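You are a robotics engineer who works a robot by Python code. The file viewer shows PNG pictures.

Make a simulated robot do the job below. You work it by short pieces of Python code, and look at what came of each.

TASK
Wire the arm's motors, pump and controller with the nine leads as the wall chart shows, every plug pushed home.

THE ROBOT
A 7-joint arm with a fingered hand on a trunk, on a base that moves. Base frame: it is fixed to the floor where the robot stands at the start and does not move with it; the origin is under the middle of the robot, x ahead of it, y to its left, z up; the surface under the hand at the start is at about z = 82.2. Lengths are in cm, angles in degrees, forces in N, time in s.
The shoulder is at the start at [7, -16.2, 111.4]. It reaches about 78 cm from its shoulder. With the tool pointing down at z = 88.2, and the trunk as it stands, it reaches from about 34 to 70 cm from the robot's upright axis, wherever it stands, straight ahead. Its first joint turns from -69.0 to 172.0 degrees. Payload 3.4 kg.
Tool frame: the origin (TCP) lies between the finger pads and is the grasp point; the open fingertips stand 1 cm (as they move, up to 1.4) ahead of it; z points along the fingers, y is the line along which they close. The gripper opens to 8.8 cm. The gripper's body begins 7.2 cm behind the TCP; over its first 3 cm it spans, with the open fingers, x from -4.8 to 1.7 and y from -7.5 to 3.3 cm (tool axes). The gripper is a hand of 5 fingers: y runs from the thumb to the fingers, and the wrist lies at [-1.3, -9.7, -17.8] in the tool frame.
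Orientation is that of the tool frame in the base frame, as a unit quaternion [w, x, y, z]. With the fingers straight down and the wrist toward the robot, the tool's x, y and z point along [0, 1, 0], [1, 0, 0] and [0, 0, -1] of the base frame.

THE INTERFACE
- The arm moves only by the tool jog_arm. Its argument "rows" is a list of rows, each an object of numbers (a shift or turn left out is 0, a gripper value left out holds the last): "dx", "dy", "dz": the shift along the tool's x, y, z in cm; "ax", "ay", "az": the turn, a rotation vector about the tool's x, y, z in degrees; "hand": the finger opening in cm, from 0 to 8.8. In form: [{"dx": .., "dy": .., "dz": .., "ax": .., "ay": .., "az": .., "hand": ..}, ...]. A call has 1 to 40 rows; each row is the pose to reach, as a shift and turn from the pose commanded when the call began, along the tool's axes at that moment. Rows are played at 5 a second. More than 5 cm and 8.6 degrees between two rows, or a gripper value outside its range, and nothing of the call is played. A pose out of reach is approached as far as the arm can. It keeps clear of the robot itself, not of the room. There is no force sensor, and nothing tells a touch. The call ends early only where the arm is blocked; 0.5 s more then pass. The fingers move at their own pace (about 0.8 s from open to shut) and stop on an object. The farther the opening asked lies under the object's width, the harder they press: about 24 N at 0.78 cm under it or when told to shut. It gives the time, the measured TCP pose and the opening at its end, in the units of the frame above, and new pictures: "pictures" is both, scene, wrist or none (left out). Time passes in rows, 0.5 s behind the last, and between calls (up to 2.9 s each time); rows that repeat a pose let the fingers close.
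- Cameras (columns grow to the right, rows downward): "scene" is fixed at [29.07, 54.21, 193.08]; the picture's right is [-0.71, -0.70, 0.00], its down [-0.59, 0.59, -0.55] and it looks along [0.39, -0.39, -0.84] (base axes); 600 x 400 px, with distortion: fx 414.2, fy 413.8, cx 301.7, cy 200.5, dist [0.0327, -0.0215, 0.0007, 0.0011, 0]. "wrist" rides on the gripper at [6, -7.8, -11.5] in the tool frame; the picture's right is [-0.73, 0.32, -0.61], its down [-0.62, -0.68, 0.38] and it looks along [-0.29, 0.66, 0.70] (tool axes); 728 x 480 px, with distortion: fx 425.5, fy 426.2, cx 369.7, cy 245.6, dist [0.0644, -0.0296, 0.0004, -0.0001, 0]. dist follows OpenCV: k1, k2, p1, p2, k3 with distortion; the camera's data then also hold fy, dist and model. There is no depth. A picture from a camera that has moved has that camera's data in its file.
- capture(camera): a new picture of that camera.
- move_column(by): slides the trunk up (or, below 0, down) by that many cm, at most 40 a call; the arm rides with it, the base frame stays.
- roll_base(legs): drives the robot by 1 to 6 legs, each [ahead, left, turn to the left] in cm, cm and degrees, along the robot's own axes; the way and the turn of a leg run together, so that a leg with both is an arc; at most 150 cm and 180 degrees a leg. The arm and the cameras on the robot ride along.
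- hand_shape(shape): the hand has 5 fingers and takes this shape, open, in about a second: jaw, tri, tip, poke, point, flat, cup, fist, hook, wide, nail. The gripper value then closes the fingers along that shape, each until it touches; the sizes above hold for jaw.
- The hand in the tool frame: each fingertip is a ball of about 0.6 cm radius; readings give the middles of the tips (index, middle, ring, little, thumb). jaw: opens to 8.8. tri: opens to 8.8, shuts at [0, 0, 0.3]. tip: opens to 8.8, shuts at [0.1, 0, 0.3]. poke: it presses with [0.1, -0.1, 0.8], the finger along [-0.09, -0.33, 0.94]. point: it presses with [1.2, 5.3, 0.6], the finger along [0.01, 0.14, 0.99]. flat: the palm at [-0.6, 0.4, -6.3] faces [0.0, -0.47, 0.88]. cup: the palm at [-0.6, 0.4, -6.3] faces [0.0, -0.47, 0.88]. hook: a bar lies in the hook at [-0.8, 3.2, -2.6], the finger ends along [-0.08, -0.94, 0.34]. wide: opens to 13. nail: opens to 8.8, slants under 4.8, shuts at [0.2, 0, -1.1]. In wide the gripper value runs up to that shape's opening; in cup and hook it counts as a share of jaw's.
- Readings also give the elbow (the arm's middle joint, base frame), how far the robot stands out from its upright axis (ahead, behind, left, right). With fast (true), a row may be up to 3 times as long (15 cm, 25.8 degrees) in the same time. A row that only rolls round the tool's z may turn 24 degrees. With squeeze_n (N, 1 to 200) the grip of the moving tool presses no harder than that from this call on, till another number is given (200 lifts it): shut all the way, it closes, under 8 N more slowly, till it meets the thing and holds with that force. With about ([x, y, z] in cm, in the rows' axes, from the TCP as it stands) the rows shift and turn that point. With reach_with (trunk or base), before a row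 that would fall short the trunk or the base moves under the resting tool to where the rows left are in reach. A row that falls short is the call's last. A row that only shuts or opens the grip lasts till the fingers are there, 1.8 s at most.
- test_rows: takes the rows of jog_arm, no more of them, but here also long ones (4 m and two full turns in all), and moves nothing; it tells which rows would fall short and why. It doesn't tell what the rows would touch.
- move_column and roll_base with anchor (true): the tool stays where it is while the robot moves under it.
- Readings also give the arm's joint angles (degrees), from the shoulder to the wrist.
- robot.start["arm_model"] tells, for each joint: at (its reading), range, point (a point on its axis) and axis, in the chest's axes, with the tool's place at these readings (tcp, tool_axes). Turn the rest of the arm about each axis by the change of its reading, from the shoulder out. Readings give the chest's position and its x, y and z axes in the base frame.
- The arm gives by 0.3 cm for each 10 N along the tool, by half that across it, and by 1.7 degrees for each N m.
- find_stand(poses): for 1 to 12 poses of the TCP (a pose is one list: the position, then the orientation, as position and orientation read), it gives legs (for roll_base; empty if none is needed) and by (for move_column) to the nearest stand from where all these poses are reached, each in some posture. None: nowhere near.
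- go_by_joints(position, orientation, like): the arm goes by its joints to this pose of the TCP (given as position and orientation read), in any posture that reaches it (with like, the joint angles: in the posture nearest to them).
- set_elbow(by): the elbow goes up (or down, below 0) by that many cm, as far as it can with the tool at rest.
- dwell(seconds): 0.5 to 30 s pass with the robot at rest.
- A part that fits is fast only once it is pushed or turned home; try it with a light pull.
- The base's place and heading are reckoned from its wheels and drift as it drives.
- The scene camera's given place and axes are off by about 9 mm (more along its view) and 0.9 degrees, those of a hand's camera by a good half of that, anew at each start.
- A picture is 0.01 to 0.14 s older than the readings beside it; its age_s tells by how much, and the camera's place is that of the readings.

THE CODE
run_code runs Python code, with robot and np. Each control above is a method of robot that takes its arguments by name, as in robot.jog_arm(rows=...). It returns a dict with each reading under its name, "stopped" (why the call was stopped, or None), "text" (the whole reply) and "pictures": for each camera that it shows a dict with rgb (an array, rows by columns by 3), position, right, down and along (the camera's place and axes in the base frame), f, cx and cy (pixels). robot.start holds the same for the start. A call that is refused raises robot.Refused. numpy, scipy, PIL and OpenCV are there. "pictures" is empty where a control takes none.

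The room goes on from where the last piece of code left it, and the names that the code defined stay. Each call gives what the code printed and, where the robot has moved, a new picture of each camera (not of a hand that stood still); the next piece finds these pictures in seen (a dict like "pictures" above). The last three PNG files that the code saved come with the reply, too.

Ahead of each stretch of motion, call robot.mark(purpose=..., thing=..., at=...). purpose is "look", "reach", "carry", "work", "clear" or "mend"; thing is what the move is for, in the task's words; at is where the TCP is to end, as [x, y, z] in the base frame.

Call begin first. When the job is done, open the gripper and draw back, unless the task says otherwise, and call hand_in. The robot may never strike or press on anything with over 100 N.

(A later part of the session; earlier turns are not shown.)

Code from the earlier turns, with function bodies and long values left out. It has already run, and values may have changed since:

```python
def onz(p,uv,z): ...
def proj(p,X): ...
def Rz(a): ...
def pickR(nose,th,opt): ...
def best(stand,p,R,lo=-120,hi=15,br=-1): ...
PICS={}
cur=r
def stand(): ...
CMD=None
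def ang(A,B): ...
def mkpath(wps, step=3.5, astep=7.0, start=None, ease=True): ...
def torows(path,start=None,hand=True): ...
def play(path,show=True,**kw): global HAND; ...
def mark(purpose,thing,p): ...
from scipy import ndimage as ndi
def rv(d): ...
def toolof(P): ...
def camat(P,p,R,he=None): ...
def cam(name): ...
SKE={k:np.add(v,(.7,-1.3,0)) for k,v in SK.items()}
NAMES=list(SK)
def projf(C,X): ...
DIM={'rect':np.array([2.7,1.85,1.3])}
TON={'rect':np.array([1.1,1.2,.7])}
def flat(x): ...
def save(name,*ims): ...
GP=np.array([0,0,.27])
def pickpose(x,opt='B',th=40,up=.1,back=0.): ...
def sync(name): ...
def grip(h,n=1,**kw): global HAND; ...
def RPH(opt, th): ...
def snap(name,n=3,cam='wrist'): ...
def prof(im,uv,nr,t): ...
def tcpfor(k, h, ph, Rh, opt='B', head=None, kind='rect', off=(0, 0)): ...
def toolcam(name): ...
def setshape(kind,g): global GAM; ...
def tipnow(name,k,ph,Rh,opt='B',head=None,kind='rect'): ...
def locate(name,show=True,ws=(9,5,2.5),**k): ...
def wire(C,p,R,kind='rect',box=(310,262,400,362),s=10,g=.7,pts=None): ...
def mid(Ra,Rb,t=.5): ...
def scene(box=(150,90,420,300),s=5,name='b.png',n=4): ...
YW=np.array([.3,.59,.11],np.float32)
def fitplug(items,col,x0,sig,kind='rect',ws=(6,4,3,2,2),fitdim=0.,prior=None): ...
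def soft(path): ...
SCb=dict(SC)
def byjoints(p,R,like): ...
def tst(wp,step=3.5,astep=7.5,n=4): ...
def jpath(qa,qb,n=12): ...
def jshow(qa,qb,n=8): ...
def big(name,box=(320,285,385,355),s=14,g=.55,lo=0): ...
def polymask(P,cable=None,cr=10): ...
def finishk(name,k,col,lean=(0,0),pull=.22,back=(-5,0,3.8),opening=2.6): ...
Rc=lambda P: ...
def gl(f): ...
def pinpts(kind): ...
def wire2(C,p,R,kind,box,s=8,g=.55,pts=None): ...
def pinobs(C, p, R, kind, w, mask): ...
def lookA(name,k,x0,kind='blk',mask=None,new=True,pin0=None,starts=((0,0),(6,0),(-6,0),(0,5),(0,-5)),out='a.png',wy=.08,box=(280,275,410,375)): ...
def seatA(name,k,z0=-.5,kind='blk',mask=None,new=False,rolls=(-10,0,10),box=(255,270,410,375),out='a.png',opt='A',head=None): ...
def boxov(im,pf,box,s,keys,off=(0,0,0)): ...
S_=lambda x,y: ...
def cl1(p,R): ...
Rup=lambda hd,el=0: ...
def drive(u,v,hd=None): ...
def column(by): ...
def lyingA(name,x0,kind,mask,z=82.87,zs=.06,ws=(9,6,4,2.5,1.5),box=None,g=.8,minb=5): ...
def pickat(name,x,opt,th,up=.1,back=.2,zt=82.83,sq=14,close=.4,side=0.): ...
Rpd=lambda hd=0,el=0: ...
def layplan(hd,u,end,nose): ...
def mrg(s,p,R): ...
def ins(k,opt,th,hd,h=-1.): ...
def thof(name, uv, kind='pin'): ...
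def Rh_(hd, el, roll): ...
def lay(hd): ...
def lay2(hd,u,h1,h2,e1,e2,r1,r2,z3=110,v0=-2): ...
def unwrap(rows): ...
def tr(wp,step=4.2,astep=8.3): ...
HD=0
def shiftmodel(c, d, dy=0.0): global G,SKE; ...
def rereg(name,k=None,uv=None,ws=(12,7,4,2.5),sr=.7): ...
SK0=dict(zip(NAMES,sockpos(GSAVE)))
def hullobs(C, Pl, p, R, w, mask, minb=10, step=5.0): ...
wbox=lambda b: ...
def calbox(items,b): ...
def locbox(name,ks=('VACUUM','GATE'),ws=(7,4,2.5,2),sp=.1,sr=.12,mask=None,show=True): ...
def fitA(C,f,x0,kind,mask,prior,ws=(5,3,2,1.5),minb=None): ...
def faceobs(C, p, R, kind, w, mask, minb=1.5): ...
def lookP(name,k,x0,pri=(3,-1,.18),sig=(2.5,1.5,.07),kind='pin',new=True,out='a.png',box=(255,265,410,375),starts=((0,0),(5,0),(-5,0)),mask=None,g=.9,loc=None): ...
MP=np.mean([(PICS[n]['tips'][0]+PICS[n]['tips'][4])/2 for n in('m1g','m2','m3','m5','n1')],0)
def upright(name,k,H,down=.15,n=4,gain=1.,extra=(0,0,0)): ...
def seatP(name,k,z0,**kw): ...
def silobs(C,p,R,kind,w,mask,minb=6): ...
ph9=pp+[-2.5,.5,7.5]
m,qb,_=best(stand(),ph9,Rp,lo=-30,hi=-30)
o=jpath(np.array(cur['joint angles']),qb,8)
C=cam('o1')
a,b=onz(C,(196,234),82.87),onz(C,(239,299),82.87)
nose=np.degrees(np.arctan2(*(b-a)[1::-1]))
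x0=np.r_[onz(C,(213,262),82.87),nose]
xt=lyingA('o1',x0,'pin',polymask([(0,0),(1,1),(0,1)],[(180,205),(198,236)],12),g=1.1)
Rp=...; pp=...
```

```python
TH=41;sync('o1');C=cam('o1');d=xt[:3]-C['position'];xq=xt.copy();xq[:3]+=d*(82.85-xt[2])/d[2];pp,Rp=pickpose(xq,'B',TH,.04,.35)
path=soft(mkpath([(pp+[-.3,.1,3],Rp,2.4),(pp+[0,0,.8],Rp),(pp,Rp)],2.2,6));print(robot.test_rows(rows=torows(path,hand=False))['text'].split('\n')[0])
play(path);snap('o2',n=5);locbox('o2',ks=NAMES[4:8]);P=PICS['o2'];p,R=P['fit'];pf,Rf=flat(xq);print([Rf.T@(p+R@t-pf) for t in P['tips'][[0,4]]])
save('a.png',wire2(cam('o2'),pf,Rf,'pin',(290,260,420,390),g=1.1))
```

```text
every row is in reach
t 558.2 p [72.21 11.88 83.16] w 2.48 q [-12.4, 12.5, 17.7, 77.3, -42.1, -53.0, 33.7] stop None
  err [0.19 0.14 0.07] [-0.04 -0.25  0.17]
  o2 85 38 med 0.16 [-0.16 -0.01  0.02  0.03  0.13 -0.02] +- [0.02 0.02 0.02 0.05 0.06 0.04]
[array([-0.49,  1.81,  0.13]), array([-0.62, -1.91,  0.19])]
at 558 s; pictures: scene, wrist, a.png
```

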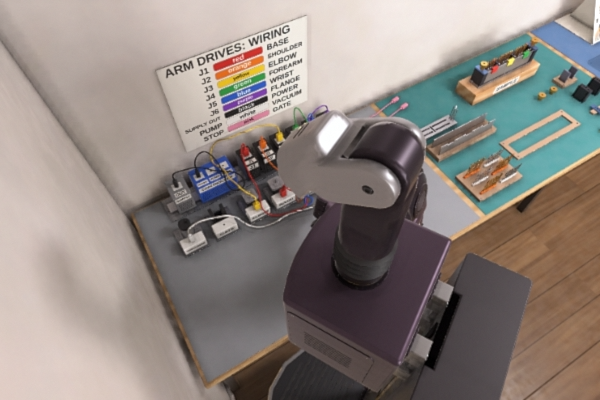

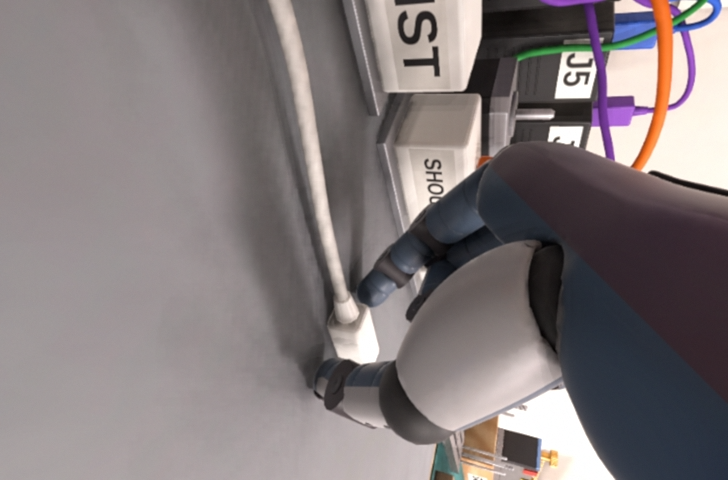

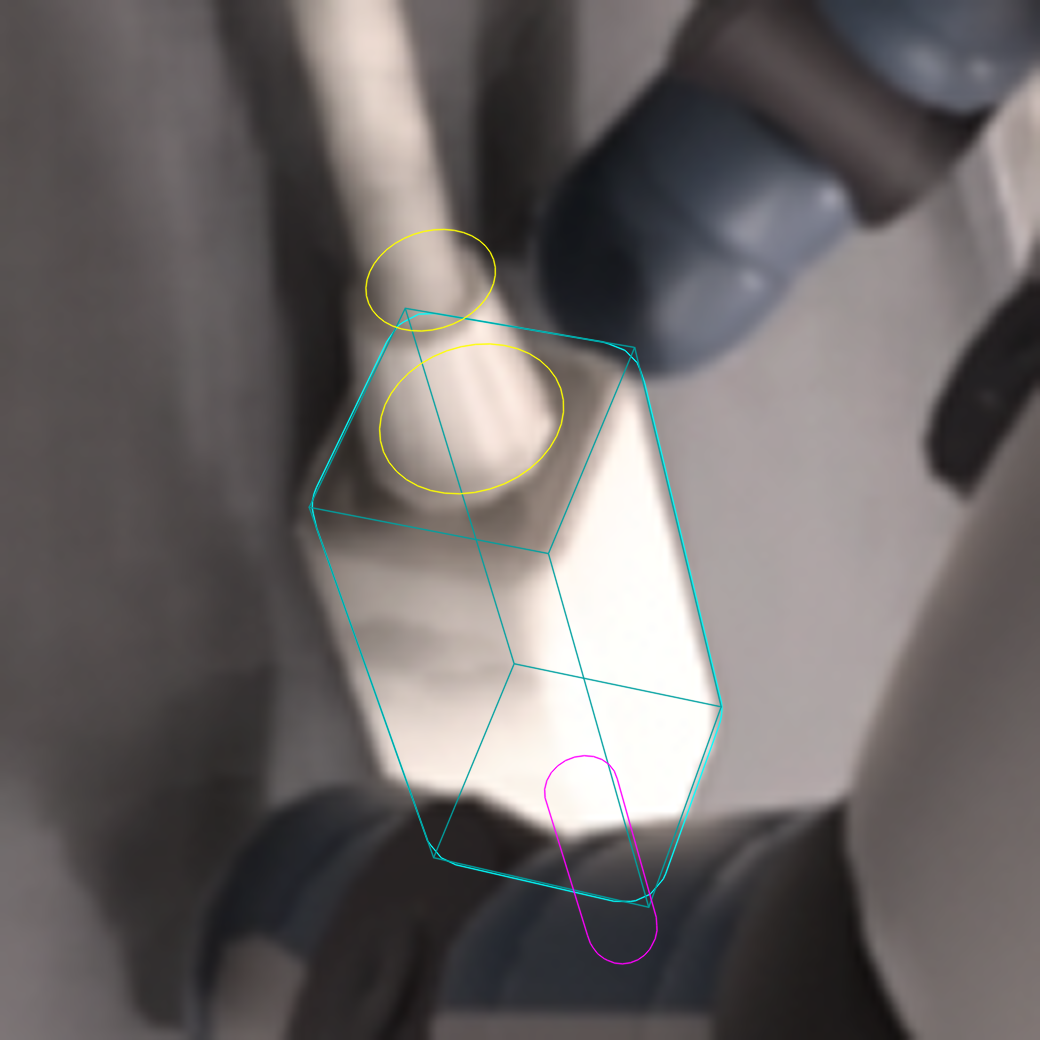

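```python
p,R=CMD;play([(p+Rf[:,0]*.2-[0,0,.13],R,2.4)]);grip(.4,squeeze_n=15)
snap('o2g',n=8);locbox('o2g',ks=NAMES[4:8]);save('a.png',big('o2g',(305,270,400,365),s=10,g=1.))
```

```text
t 558.8 p [72.22 11.84 83.12] w 2.49 q [-12.3, 12.6, 17.8, 77.0, -42.0, -52.8, 33.8] stop None
  err [0.24 0.29 0.16] [-0.04 -0.25  0.17]
t 559.6 p [72.18 11.78 83.13] w 1.08 q [-12.4, 12.7, 17.8, 77.0, -42.2, -52.6, 34.0] stop None
  tips [0.05, 1.44, 0.42] [0.03, -1.28, 0.26]
  o2g 91 39 med 0.18 [-0.12 -0.01  0.04  0.    0.19 -0.08] +- [0.02 0.02 0.02 0.05 0.06 0.04]
at 560 s; pictures: scene, wrist, a.png
```

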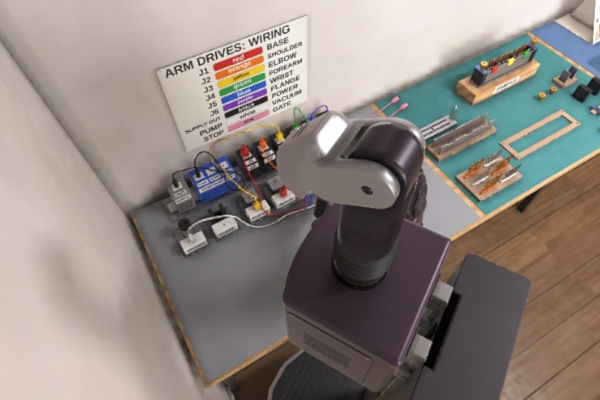

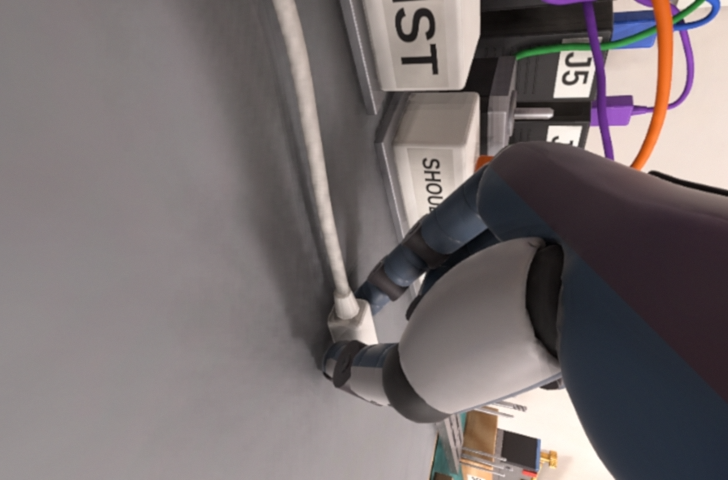

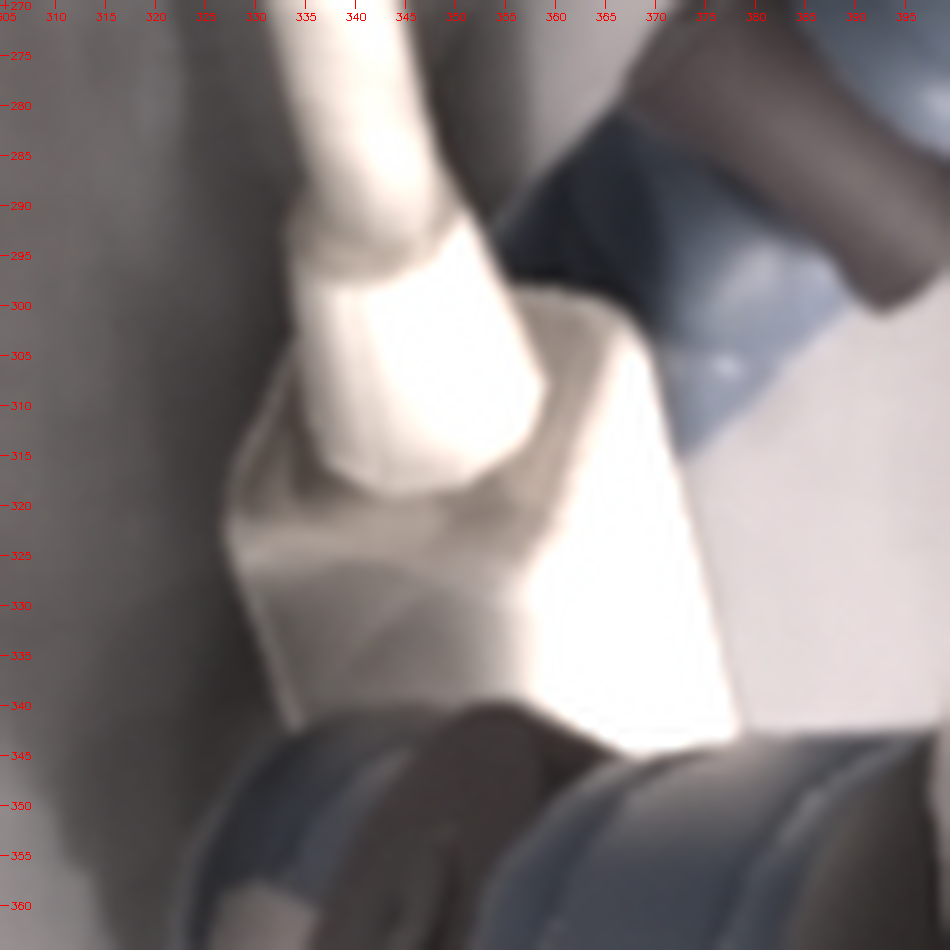

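```python
def lookW(name,k,x0,col,mask,kind='pin',new=True,starts=((0,0,0),(0,5,0),(0,-5,0),(0,0,4),(0,0,-4),(-7,0,0),(7,0,0)),out='a.png',g=1.,loc=None,pz=None,box=(310,265,400,360)):
    if new: snap(name,n=8);(loc or locate)(name)
    setshape(kind,0);Rq=RPH('B',TH);f=lambda x:(GP+Rq@x[:3],Rq@rv(x[3:6]));T=PICS[name]['tips'];mp=MP if MP is not None else (T[0]+T[4])/2;C=toolcam(name);c=[]
    pin=lambda x:f(x)[1].T@(mp-f(x)[0]);pr=lambda x:[pin(x)[1]/.07*.5,x[3]/20,x[5]/12,x[4]/40]
    for r,a,b in starts:
        x=np.array(x0,float);p,R=f(x);rear=p-R[:,0]*DIM[kind][0]/2;x[3:]+=[r,a,b];x[:3]=Rq.T@(rear+(Rq@rv(x[3:]))[:,0]*DIM[kind][0]/2-GP)
        c.append(fitplug([(C,f,mask)],col,x,[1,1,1,30,30,30],kind,ws=(5,3,2,2),prior=pr))
    c.sort(key=lambda a:-a[2][0]/(.3+a[2][1]));x,_,qq,pts,sd=c[0];ph,Rh=f(x);print(name,'inhand',x,qq,'sd',sd,'pinch',pin(x),'tips',T[0],T[4]);print('   alt',[(a[0][3:].round(1).tolist(),a[2]) for a in c[1:6:2]])
    t=tipnow(name,k,ph,Rh,'B',HD,kind);p,R=PICS[name].get('fit') or toolof(PICS[name]);print('  tcp',p,'tcp-cmd',p-CMD[0],'plug',p+R@ph)
    if out: save(out,wire(C,ph,Rh,kind,pts=pts[0],g=g,box=box,s=10))
    return (x,ph,Rh)+t
MP=np.array([0.03,0.,.33]);HD=22
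mk=polymask([(318,372),(322,352),(332,340),(342,337),(356,337),(368,342),(398,339),(412,295),(460,250),(460,420),(312,420)])
H=lookW('o2g','PUMP',[.45,0,-.2,0,0,0],'white',mk,new=False)
sync('o2g');pa,Ra=CMD;pt,Rt=tcpfor('PUMP',.6,H[1],RPH('B',TH),'B',HD,'pin');print(ang(Ra,Rt))
wp=[(pa+[-4,1,1.5],mid(Ra,Rt,.03)),(np.array([63,18,89.]),mid(Ra,Rt,.15)),(np.array([68,32,99.]),mid(Ra,Rt,.5)),(np.array([80,43,102.]),mid(Ra,Rt,.88)),(pt+[-6,1,4],Rt)]
tst(wp+[(pt,Rt),(pt-[0,0,3],Rt)],n=3)
```

```text
o2g inhand [ 0.22 -0.05 -0.11 -0.79  0.83  0.07] (95, 0.166) sd [0.04 0.04 0.03 1.14 0.62 1.  ] pinch [-0.21  0.05  0.04] tips [0.05 1.44 0.42] [ 0.03 -1.28  0.26]
   alt [([-0.8, 0.9, 0.1], (95, 0.166)), ([-0.8, 0.8, 0.1], (95, 0.168)), ([-0.7, 0.8, 0.1], (95, 0.168))]
  tip-socket [-26.09 -35.16  -8.4 ] tilt [-71.33  58.77  45.35]
  tcp [72.12 11.77 83.2 ] tcp-cmd [0.13 0.23 0.23] plug [71.99 11.39 82.88]
103.22935315583138
sim: 23 rows worst 0.0 0.0 min margin 0.0 max step 13.0 end [ 35.  11. -23.  35. -44. -49. 157.] -29
clear: {'table': (2.3, 'thb2', 0), 'drives': (-0.3, 'lit', 22)}
would fall short: row 10, 11, 12, 13, 14, 15, 16 (row 10: the arm would meet the robot's body; short by 1.1 cm and 2.0 degrees; another posture of the arm reaches the last pose; with reach_with the robot looks for a place from which the rows are in reach)
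  best margins [29, 25, 20, 14, 5, 1, 0, 2, 10, 21, 27, 24]
   [-18.  13.  15.  84. -40. -56.  37.] -37
   [-31.  12.   9. 105. -38. -66.  48.] -43
   [-32.  11.   4. 121. -37. -77.  57.] -28
   [-22.  -1.   2. 129. -42. -81.  62.] -1
   [-10.  -3.  -4. 121. -46. -81.  84.] 5
   [  3.   1.  -6. 105. -45. -76. 109.] -2
   [ 17.   7.  -9.  79. -43. -66. 130.] -12
   [ 31.  12. -18.  48. -41. -54. 147.] -25
at 560 s; pictures: scene, wrist, a.png
```

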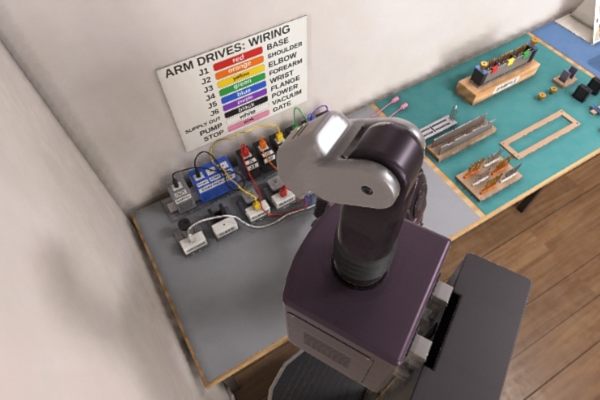

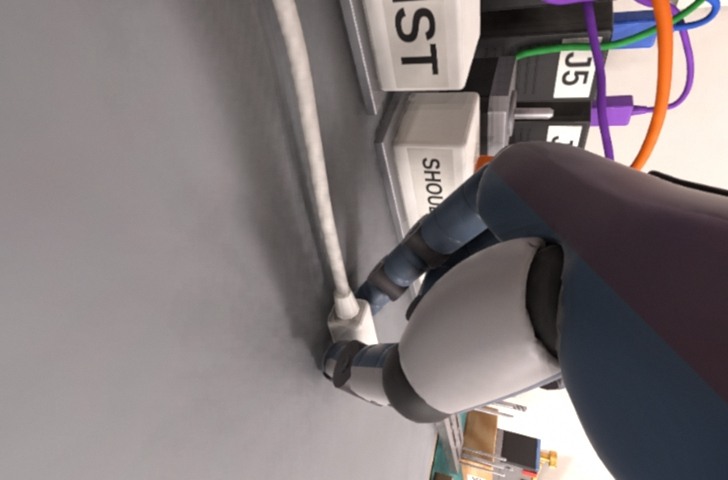

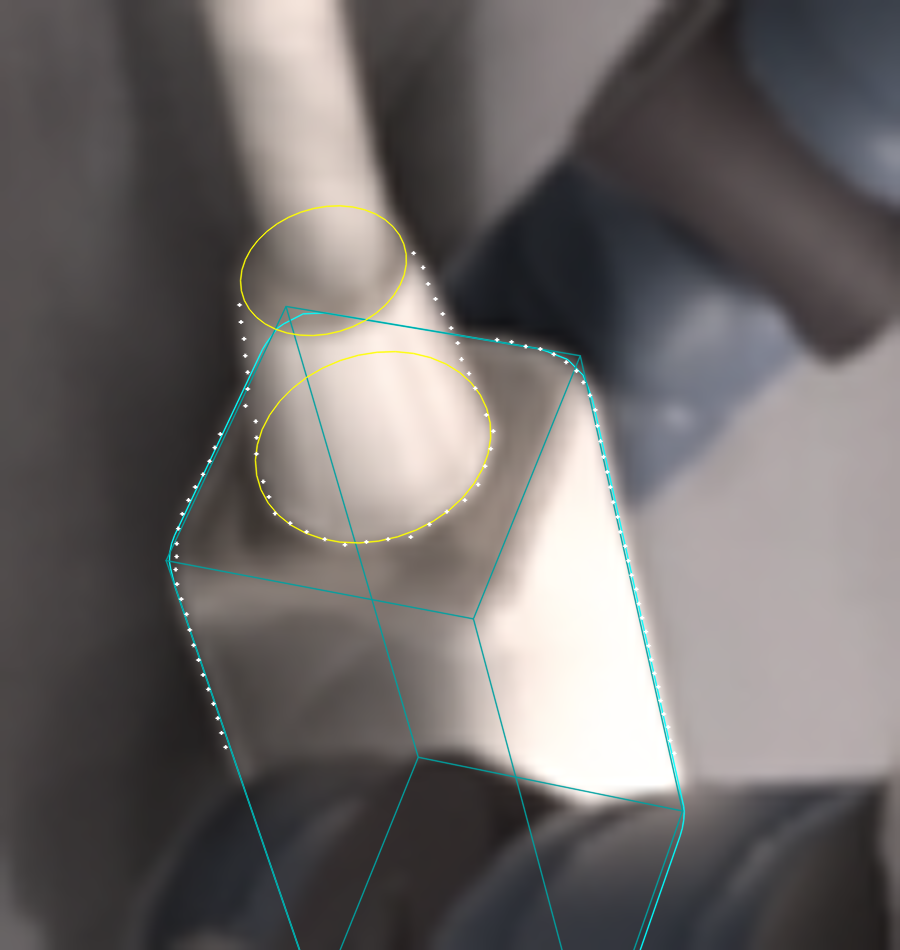

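```python
def Rsch(nose,pitch,th=TH,opt='B'):
    # pick pose with the plug's nose heading 'nose', pitched nose-down by 'pitch'
    return Rz(nose)@rv([0,pitch,0])@pickR(0,th,opt)
print(ang(Rsch(HD-180,90),Rt))
s=stand();res=[]
for P in ((65,15,87),(69,26,92),(72,36,96),(80,43,100)):
    print(P)
    for pit in (0,20,40,60,80,90):
        print('   pitch',pit,[(n,round(float(best(s,np.array(P,float),Rsch(n,pit),lo=-110,hi=0)[0]))) for n in (-60,-80,-100,-120,-140,-160)])
```

```text
1.8562228530884846e-14
(65, 15, 87)
   pitch 0 [(-60, 28), (-80, 32), (-100, 23), (-120, 12), (-140, -2), (-160, -15)]
   pitch 20 [(-60, 30), (-80, 30), (-100, 29), (-120, 19), (-140, 8), (-160, -4)]
   pitch 40 [(-60, 32), (-80, 32), (-100, 31), (-120, 30), (-140, 20), (-160, 10)]
   pitch 60 [(-60, 30), (-80, 31), (-100, 32), (-120, 29), (-140, 29), (-160, 26)]
   pitch 80 [(-60, 19), (-80, 31), (-100, 33), (-120, 30), (-140, 26), (-160, 27)]
   pitch 90 [(-60, -99), (-80, 19), (-100, 32), (-120, 31), (-140, 27), (-160, 21)]
(69, 26, 92)
   pitch 0 [(-60, 29), (-80, 21), (-100, 5), (-120, -12), (-140, -20), (-160, -20)]
   pitch 20 [(-60, 27), (-80, 22), (-100, 13), (-120, 0), (-140, -13), (-160, -12)]
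   pitch 40 [(-60, 32), (-80, 28), (-100, 19), (-120, 13), (-140, 2), (-160, -10)]
   pitch 60 [(-60, 33), (-80, 34), (-100, 31), (-120, 28), (-140, 20), (-160, 8)]
   pitch 80 [(-60, 37), (-80, 34), (-100, 34), (-120, 30), (-140, 30), (-160, 25)]
   pitch 90 [(-60, 28), (-80, 34), (-100, 34), (-120, 30), (-140, 28), (-160, 29)]
(72, 36, 96)
   pitch 0 [(-60, 21), (-80, 2), (-100, -14), (-120, -23), (-140, -23), (-160, -23)]
   pitch 20 [(-60, 16), (-80, 7), (-100, -6), (-120, -15), (-140, -15), (-160, -14)]
   pitch 40 [(-60, 25), (-80, 16), (-100, 5), (-120, -5), (-140, -11), (-160, -12)]
   pitch 60 [(-60, 34), (-80, 28), (-100, 23), (-120, 15), (-140, 3), (-160, -12)]
   pitch 80 [(-60, 49), (-80, 38), (-100, 30), (-120, 25), (-140, 25), (-160, 8)]
   pitch 90 [(-60, 42), (-80, 41), (-100, 36), (-120, 30), (-140, 28), (-160, 18)]
(80, 43, 100)
   pitch 0 [(-60, 11), (-80, -3), (-100, -19), (-120, -22), (-140, -25), (-160, -99)]
   pitch 20 [(-60, 12), (-80, 0), (-100, -7), (-120, -12), (-140, -15), (-160, -18)]
   pitch 40 [(-60, 35), (-80, 20), (-100, 7), (-120, -2), (-140, -8), (-160, -11)]
   pitch 60 [(-60, 43), (-80, 36), (-100, 22), (-120, 5), (-140, -5), (-160, -11)]
   pitch 80 [(-60, 56), (-80, 43), (-100, 35), (-120, 25), (-140, 15), (-160, -1)]
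   pitch 90 [(-60, 44), (-80, 49), (-100, 38), (-120, 33), (-140, 26), (-160, 8)]
at 560 s; pictures: none, as the robot has not moved
```

```python
HD=20;pt,Rt=tcpfor('PUMP',.6,H[1],RPH('B',TH),'B',HD,'pin');hov=pt+[-7,2,4.5]
wp=[(pa+[-3.5,1,1.8],Rsch(-101,8)),(np.array([65,17,88.]),Rsch(-100,45)),(np.array([69,27,93.5]),Rsch(-100,80)),(np.array([75,38,99.]),Rsch(-115,90)),(np.array([83,44,101.]),Rsch(-140,90)),(hov,Rt)]
tst(wp+[(pt,Rt),(pt-[0,0,2.8],Rt)],n=4);t=tr(wp+[(pt,Rt),(pt-[0,0,2.8],Rt)]);print(t)
if t[1].startswith('every'):
    mark('carry','white lead plug to PUMP',pt);play(soft(mkpath(wp,3.3,7.5)))
    snap('o3',n=8);locate('o3');scene((160,120,310,270),6,'b.png',n=3);save('a.png',big('o3',(305,265,405,365),s=9,g=1.))
```

```text
sim: 27 rows worst 0.0 0.0 min margin 0.0 max step 15.0 end [ 35.   2.   6.  34. -68. -43. 151.] 2
clear: {'table': (2.9, 'thb2', 0), 'drives': (-0.1, 'lit', 26)}
every row is in reach
  best margins [30, 29, 33, 30, 30, 31, 33, 28, 27, 26, 20, 20, 27, 22]
   [-20.  14.  16.  87. -34. -56.  34.] -40
   [-37.  22.  15. 104.  -9. -50.  43.] -66
   [-47.  30.  17. 107.  16. -30.  50.] -86
   [-41.  32.  13. 109.  36. -19.  53.] -78
   [-16.  -2.  17. 117.   5. -42.  60.] -5
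   [ 12. -23.  26.  95. -48. -41.  89.] 35
   [ 29.  -5.  19.  56. -66. -45. 128.] 17
(24, 'every row is in reach')
t 566.2 p [90.3  45.53 99.41] w 0.73 q [16.7, -4.4, 2.9, 79.6, -53.9, -61.4, 123.8] stop None
  err [ 0.01 -0.12 -0.13] [-0.2  -0.03  0.  ]
  o3 171 med 0.14 [-0.05 -0.03 -0.07  0.09  0.01  0.02] +- [0.02 0.01 0.02]
at 566 s; pictures: scene, wrist, b.png, a.png
```

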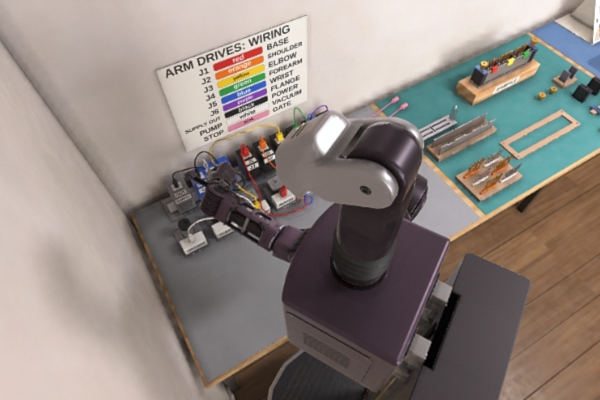

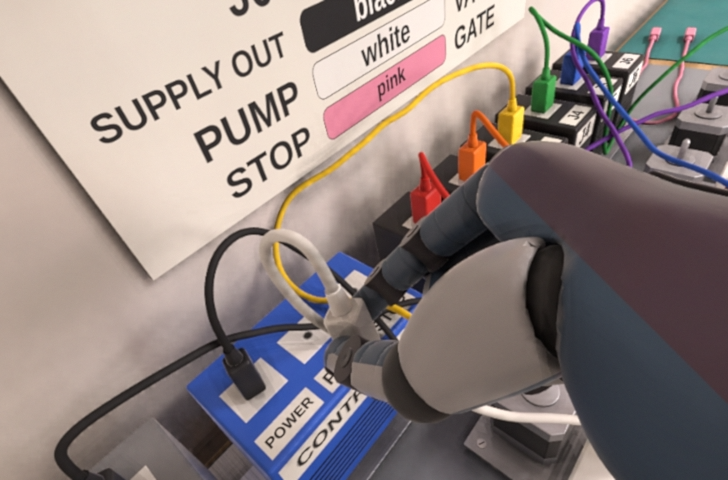

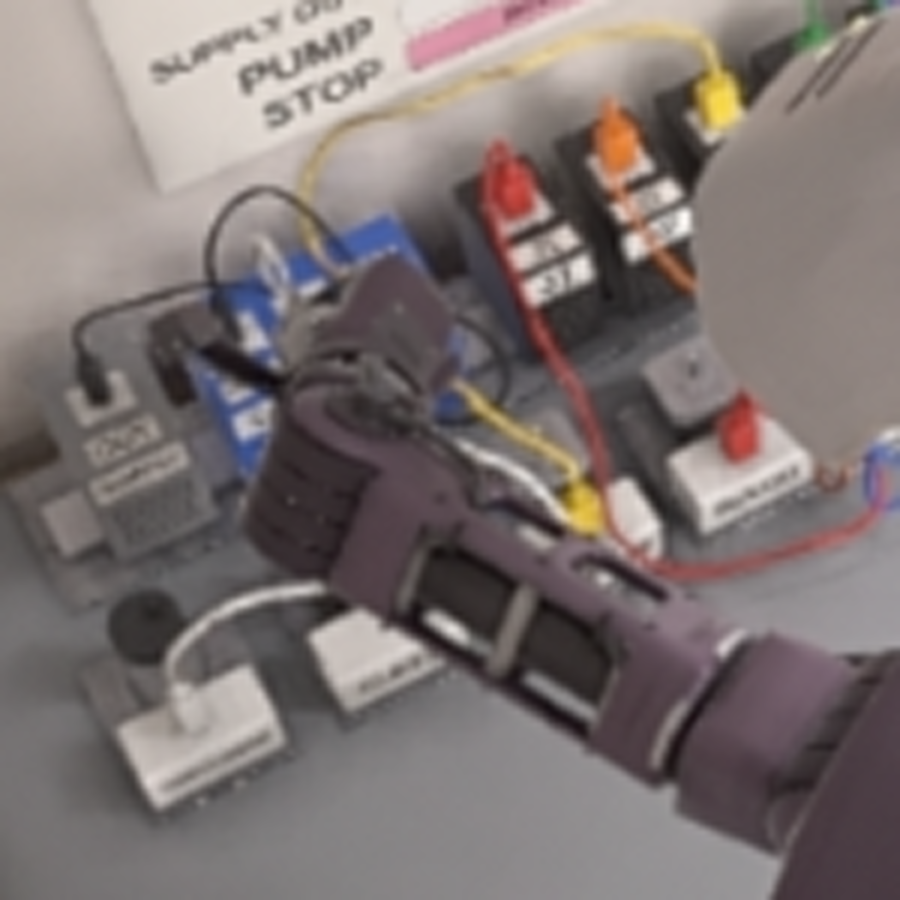

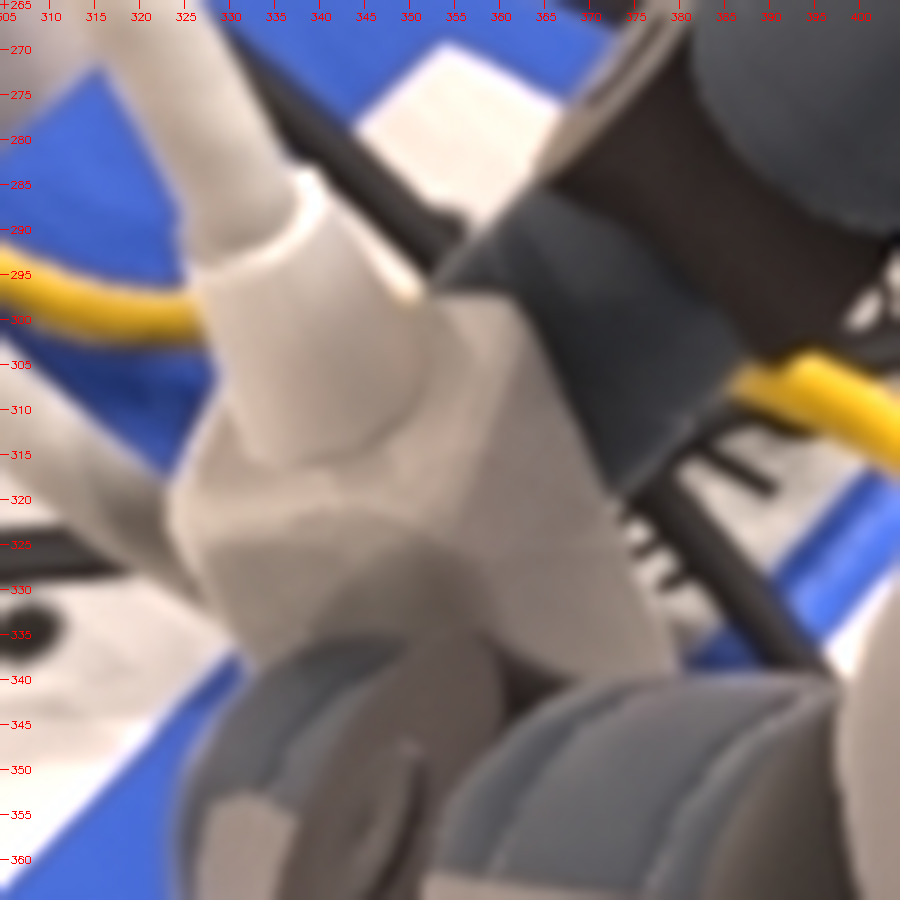

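```python
mk=polymask([(318,372),(322,350),(330,339),(342,333),(358,332),(368,338),(398,337),(412,295),(460,250),(460,420),(312,420)])
H=lookW('o3','PUMP',H[0],'white',mk,new=False,starts=((0,0,0),(0,-8,0),(0,-15,0),(0,-8,5),(0,-8,-5),(-7,-8,0),(7,-8,0)))
save('b.png',big('o3',(170,170,450,440),s=4,g=.8));imS=scene((175,135,255,215),12,'c.png',n=10)
```

```text
o3 inhand [ 0.18  0.   -0.13 -1.56 -4.5   4.93] (100, 0.281) sd [0.04 0.04 0.03 0.92 0.63 0.85] pinch [-0.16  0.01  0.07] tips [0.05 1.02 0.34] [-0.06 -0.99  0.15]
   alt [([-1.9, -5.1, 4.4], (96, 0.265)), ([-2.9, -2.8, 6.4], (103, 0.42)), ([4.3, -4.0, 7.7], (85, 0.454))]
  tip-socket [-7.1   1.48  5.01] tilt [-6.2   2.56  1.6 ]
  tcp [90.28 45.48 99.39] tcp-cmd [-0.01 -0.17 -0.15] plug [90.59 45.59 99.03]
at 566 s; pictures: a.png, b.png, c.png
```

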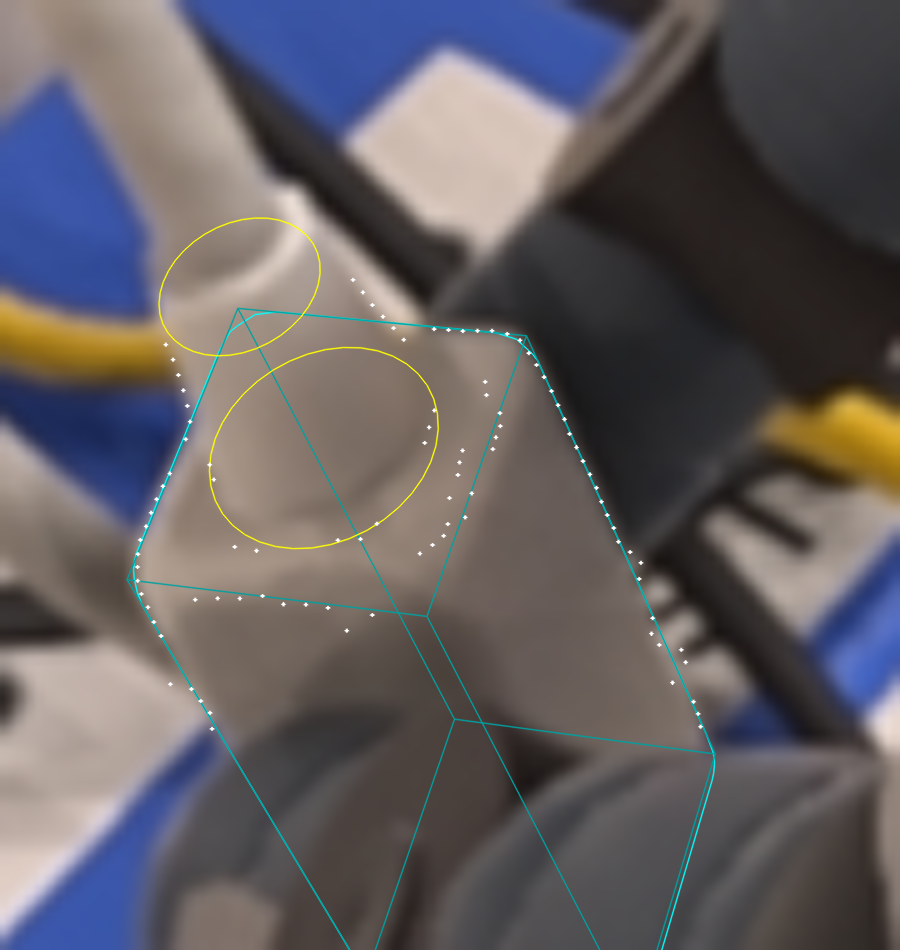

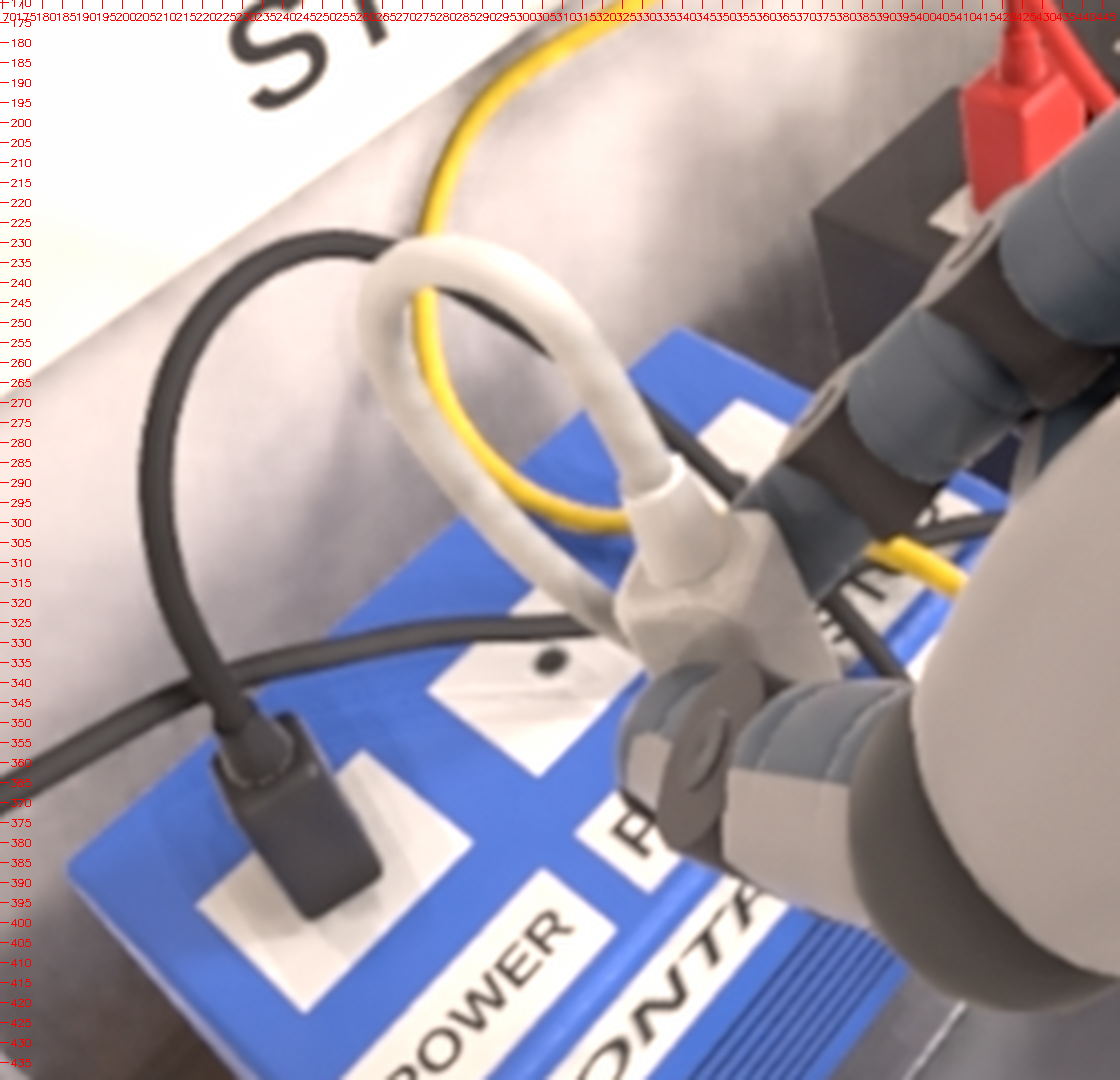

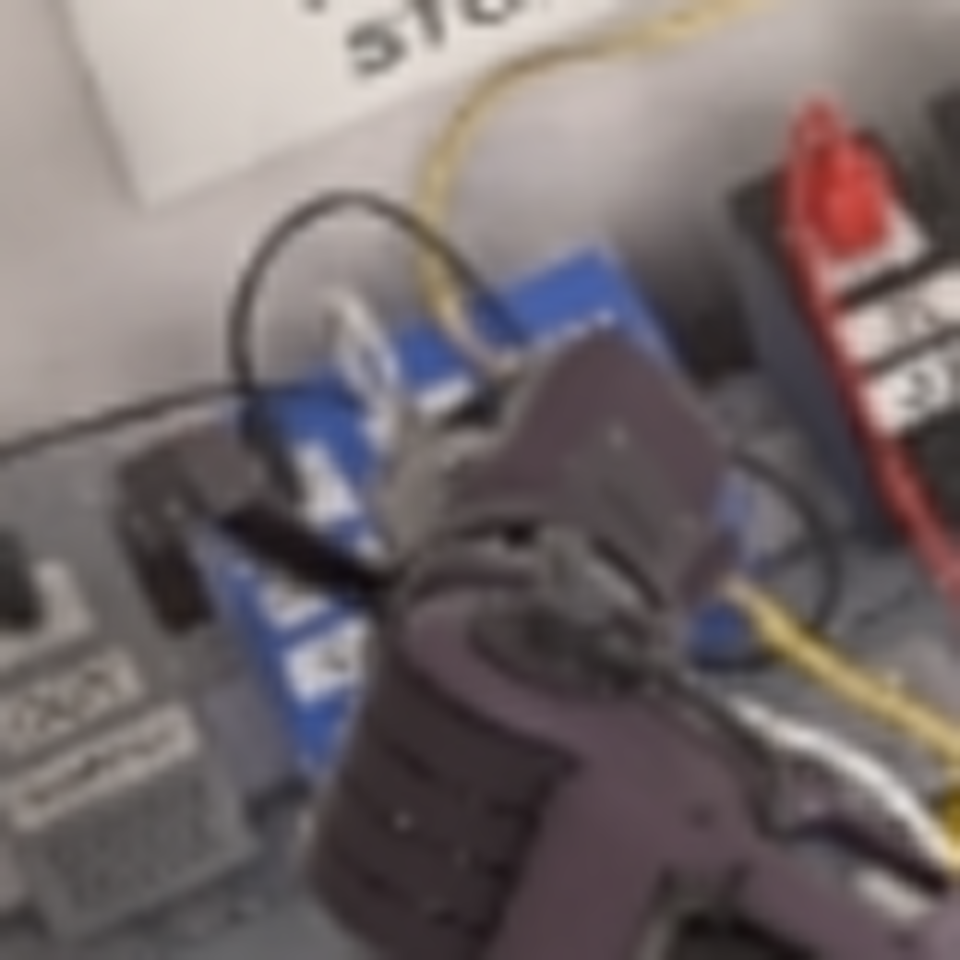

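```python
offS=np.array([222.5,164.7])-proj(SCb,SKE['STOP'][None])[0];print(offS,proj(SCb,SKE['POWER'][None])[0]+offS)
def tri(name,Pa,Ps,org,dr=(8,30)):
    C=cam(name);Ps=np.array(Ps,float);t=np.linspace(0,len(Ps)-1,300);Bq=np.stack([np.interp(t,np.arange(len(Ps)),Ps[:,i]) for i in(0,1)],1);out=[]
    for a in Pa:
        d=onz(C,a,82.3)-C['position'];d/=np.linalg.norm(d);s=np.arange(*dr,.05);X=C['position']+np.outer(s,d);e=np.linalg.norm((proj(SCb,X)+offS)[:,None]-Bq[None],axis=2).min(1);i=e.argmin();good=s[e<e[i]+.5];print('  ',a,(X[i]-org).round(1),'dist %.1f (%.1f..%.1f) e %.1f'%(s[i],good.min(),good.max(),e[i]));out.append(X[i])
    return np.array(out)
S1=lambda L:[(170+x/10-.5,135+y/10-.5) for x,y in L];org=SKE['PUMP']
print('OUT branch');XO=tri('o3',[(190,358),(225,338),(260,330),(290,326),(315,325),(385,309),(410,302)],S1([(35,385),(100,362),(200,332),(280,323),(350,335),(420,353),(500,360),(560,360),(620,365),(690,392),(740,450)]),org)
print('POWER branch');XP=tri('o3',[(210,300),(215,260),(250,230),(290,247),(335,275),(352,290),(380,322),(395,338)],S1([(265,345),(248,270),(275,195),(340,163),(410,195),(470,280),(520,350),(550,420),(565,490),(620,545)]),org)
print('yellow');XY=tri('o3',[(300,188),(278,220),(276,255),(295,290),(320,299),(390,306),(410,317)],S1([(600,25),(480,65),(420,130),(405,210),(440,285),(500,320),(560,390),(610,455),(700,525)]),org)
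def width(name,uv,dirn):
    n=np.array([-dirn[1],dirn[0]],float);n/=np.linalg.norm(n);t=np.arange(-11,11.01,.25);pr=prof(PICS[name]['rgb'].astype(np.float32),np.array([uv],float),n[None],t)[0];g=np.linalg.norm(ndi.gaussian_filter1d(pr,2.5,axis=0,order=1),axis=1)
    a=t[(t<-3)][g[t<-3].argmax()];b=t[t>3][g[t>3].argmax()];return b-a
C=cam('o3')
for uv,dn in (((324,274),(1,1.8)),((304,246),(1,1)),((273,278),(1,1.7)),((292,301),(1,1.05)),((303,311),(1.2,1))):
    w=width('o3',uv,dn);d=onz(C,uv,82.3)-C['position'];d/=np.linalg.norm(d);z=425*.425/w/(d@C['along']);print(uv,w,round(z,1),(C['position']+d*z-np.array([90.59,45.59,99.03])).round(1))
```

```text
[-2.85  6.12] [198.6  174.89]
OUT branch
   (190, 358) [-2.1  5.7  7.1] dist 17.9 (15.2..21.2) e 0.1
   (225, 338) [-3.3  4.6  8. ] dist 16.6 (14.2..18.9) e 0.1
   (260, 330) [-3.   3.3  6.7] dist 17.9 (16.0..20.2) e 0.1
   (290, 326) [-3.3  2.2  5.8] dist 18.7 (16.7..20.8) e 0.1
   (315, 325) [-3.3  1.1  4.7] dist 19.8 (17.9..21.6) e 0.0
   (385, 309) [-3.9 -2.8  2. ] dist 23.1 (17.2..28.7) e 0.0
   (410, 302) [-3.9 -4.9  0.5] dist 25.2 (19.6..27.2) e 0.0
POWER branch
   (210, 300) [-4.1  4.5 10.5] dist 14.3 (11.9..30.0) e 0.0
   (215, 260) [2.  1.9 6.8] dist 21.7 (8.0..22.6) e 0.0
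   (250, 230) [ 1.3 -0.   7.6] dist 21.3 (20.7..21.9) e 0.1
   (290, 247) [ 1.2 -1.7  5.1] dist 23.3 (22.6..24.0) e 0.1
   (335, 275) [-1.6 -2.   4.2] dist 22.3 (21.7..23.0) e 0.1
   (352, 290) [-2.3 -2.2  3.1] dist 22.8 (22.2..23.3) e 0.0
   (380, 322) [-3.5 -2.6  0.7] dist 24.2 (23.5..24.7) e 0.1
   (395, 338) [-4.5 -2.6  0.1] dist 24.2 (23.6..24.8) e 0.1
yellow
   (300, 188) [ 5.6 -6.4  4.5] dist 28.7 (17.4..29.5) e 0.0
   (278, 220) [ 3.9 -3.1  4.9] dist 25.8 (24.5..30.0) e 0.1
   (276, 255) [ 5.  -2.6  1.8] dist 28.3 (27.1..29.7) e 0.0
   (295, 290) [ 3.1 -2.   0.1] dist 28.0 (27.1..29.0) e 0.1
   (320, 299) [ 0.8 -2.1  0.6] dist 26.3 (25.4..27.2) e 0.0
   (390, 306) [-4.5 -2.6  2.9] dist 21.9 (21.3..22.5) e 0.1
   (410, 317) [-5.6 -2.8  2.5] dist 21.9 (21.4..22.5) e 0.0
(324, 274) 13.5 13.5 [0.6 0.  2.7]
(304, 246) 17.25 10.6 [-0.6  1.1  5.3]
(273, 278) 12.5 14.9 [2.5 0.8 2.1]
(292, 301) 11.25 16.5 [2.8 0.3 0.3]
(303, 311) 11.25 16.4 [ 2.3  0.3 -0.1]
at 566 s; pictures: none, as the robot has not moved
```

```python
def tri2(na,Pa,nb,Pb,oa,ob,dr=(10,32)):
    C=cam(na);Cb=cam(nb);Pb=np.array(Pb,float);t=np.linspace(0,len(Pb)-1,300);Bq=np.stack([np.interp(t,np.arange(len(Pb)),Pb[:,i]) for i in(0,1)],1)
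    for a in Pa:
        d=onz(C,a,82.3)-C['position'];d/=np.linalg.norm(d);s=np.arange(*dr,.05);X=C['position']+np.outer(s,d)-oa;e=np.linalg.norm(projf(Cb,X+ob)[:,None]-Bq[None],axis=2).min(1);i=e.argmin();print('  ',a,X[i].round(1),'e %.1f'%e[i])
tri2('o3',[(190,343),(225,338),(260,330),(290,326),(315,325)],'l8z',[(403,290),(405,315),(388,350),(360,388),(333,421),(300,451),(268,478)],SKE['PUMP'],SK0['PUMP'])
for uv,dn in (((170,352),(1,-.5)),((240,335),(1,-.25)),((275,327),(1,-.1)),((300,326),(1,0))):
    n=np.array([-dn[1],dn[0]],float);n/=np.linalg.norm(n);t=np.arange(-8,8.01,.25);Y=prof(PICS['o3']['rgb'].astype(np.float32),np.array([uv],float),n[None],t)[0]@YW;g=ndi.gaussian_filter1d(Y,2,order=1);w=t[g.argmax()]-t[g.argmin()];print(uv,w)
s=stand()
for z in (128,132,136,139): print(z,[(hd,round(float(best((s[0],s[1],s[2],z),*ins('PUMP','B',42,hd),lo=-90,hi=20)[0]))) for hd in (-10,0,10,20,30)])
```

```text
(190, 343) [1.4 4.9 4.3] e 0.2
   (225, 338) [0.5 3.8 4. ] e 0.3
   (260, 330) [0.1 2.2 3.1] e 0.4
   (290, 326) [-0.4  0.9  2.2] e 0.3
   (315, 325) [-1.8  0.3  2.6] e 13.9
(170, 352) 7.25
(240, 335) 7.75
(275, 327) 7.5
(300, 326) 7.0
128 [(-10, 5), (0, 12), (10, 17), (20, 20), (30, 25)]
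132 [(-10, -99), (0, 16), (10, 20), (20, 24), (30, 29)]
136 [(-10, -99), (0, -99), (10, 23), (20, 28), (30, 33)]
139 [(-10, -99), (0, -99), (10, 11), (20, 27), (30, 34)]
at 566 s; pictures: none, as the robot has not moved
```

```python
sync('o3');p,R=CMD;HD=10;t,e=tipnow('o3','PUMP',H[1],H[2],'B',20,'pin');tp=H[1]+H[2][:,0]*(DIM['pin'][0]/2+TON['pin'][0])
R2=Rz(-10)@rv([-e[0],-e[1],0])@R;at=lambda o,Rr=None:(SKE['PUMP']+np.array(o,float)-(R2 if Rr is None else Rr)@tp,R2 if Rr is None else Rr)
wp=[at((-3,-.8,5.2),mid(R,R2,.6)),at((.9,-1.5,5.1))];tst(wp,n=2);t=tr(wp);print(t)
if t[1].startswith('every'):
    play(soft(mkpath(wp,2.2,6)));column(-3.6)
    snap('o4',n=8);locate('o4');save('b.png',big('o4',(230,200,430,420),s=5,g=.9));scene((175,135,255,215),12,'c.png',n=6)
```

```text
tip-socket [-7.1   1.48  5.01] tilt [-6.2   2.56  1.6 ]
sim: 3 rows worst 0.0 0.0 min margin 19.1 max step 11.0 end [ 31.   5.  -2.  56. -50. -61. 144.] -7
clear: {}
every row is in reach
  best margins [21, 24]
   [ 20.  -0.   2.  75. -51. -62. 129.] 1
   [ 31.   5.  -2.  56. -50. -61. 144.] -7
(3, 'every row is in reach')
t 568.2 p [98.25 42.23 99.27] w 0.55 q [31.4, 3.7, 1.4, 55.4, -52.2, -59.4, 143.3] stop None
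  err [ 0.14  0.01 -0.2 ] [ 0.04  0.12 -0.22]
t 569.4 p [98.16 42.26 95.73] w 0.74 q [31.3, 4.4, 0.2, 55.5, -51.2, -59.9, 143.8] stop None
  stand [ 27.25  41.61  28.1  135.39] err [ 0.05  0.04 -0.3 ]
  o4 100 med 0.20 [-0.01 -0.09 -0.01  0.13 -0.07 -0.03] +- [0.01 0.01 0.02]
at 569 s; pictures: scene, wrist, b.png, c.png
```

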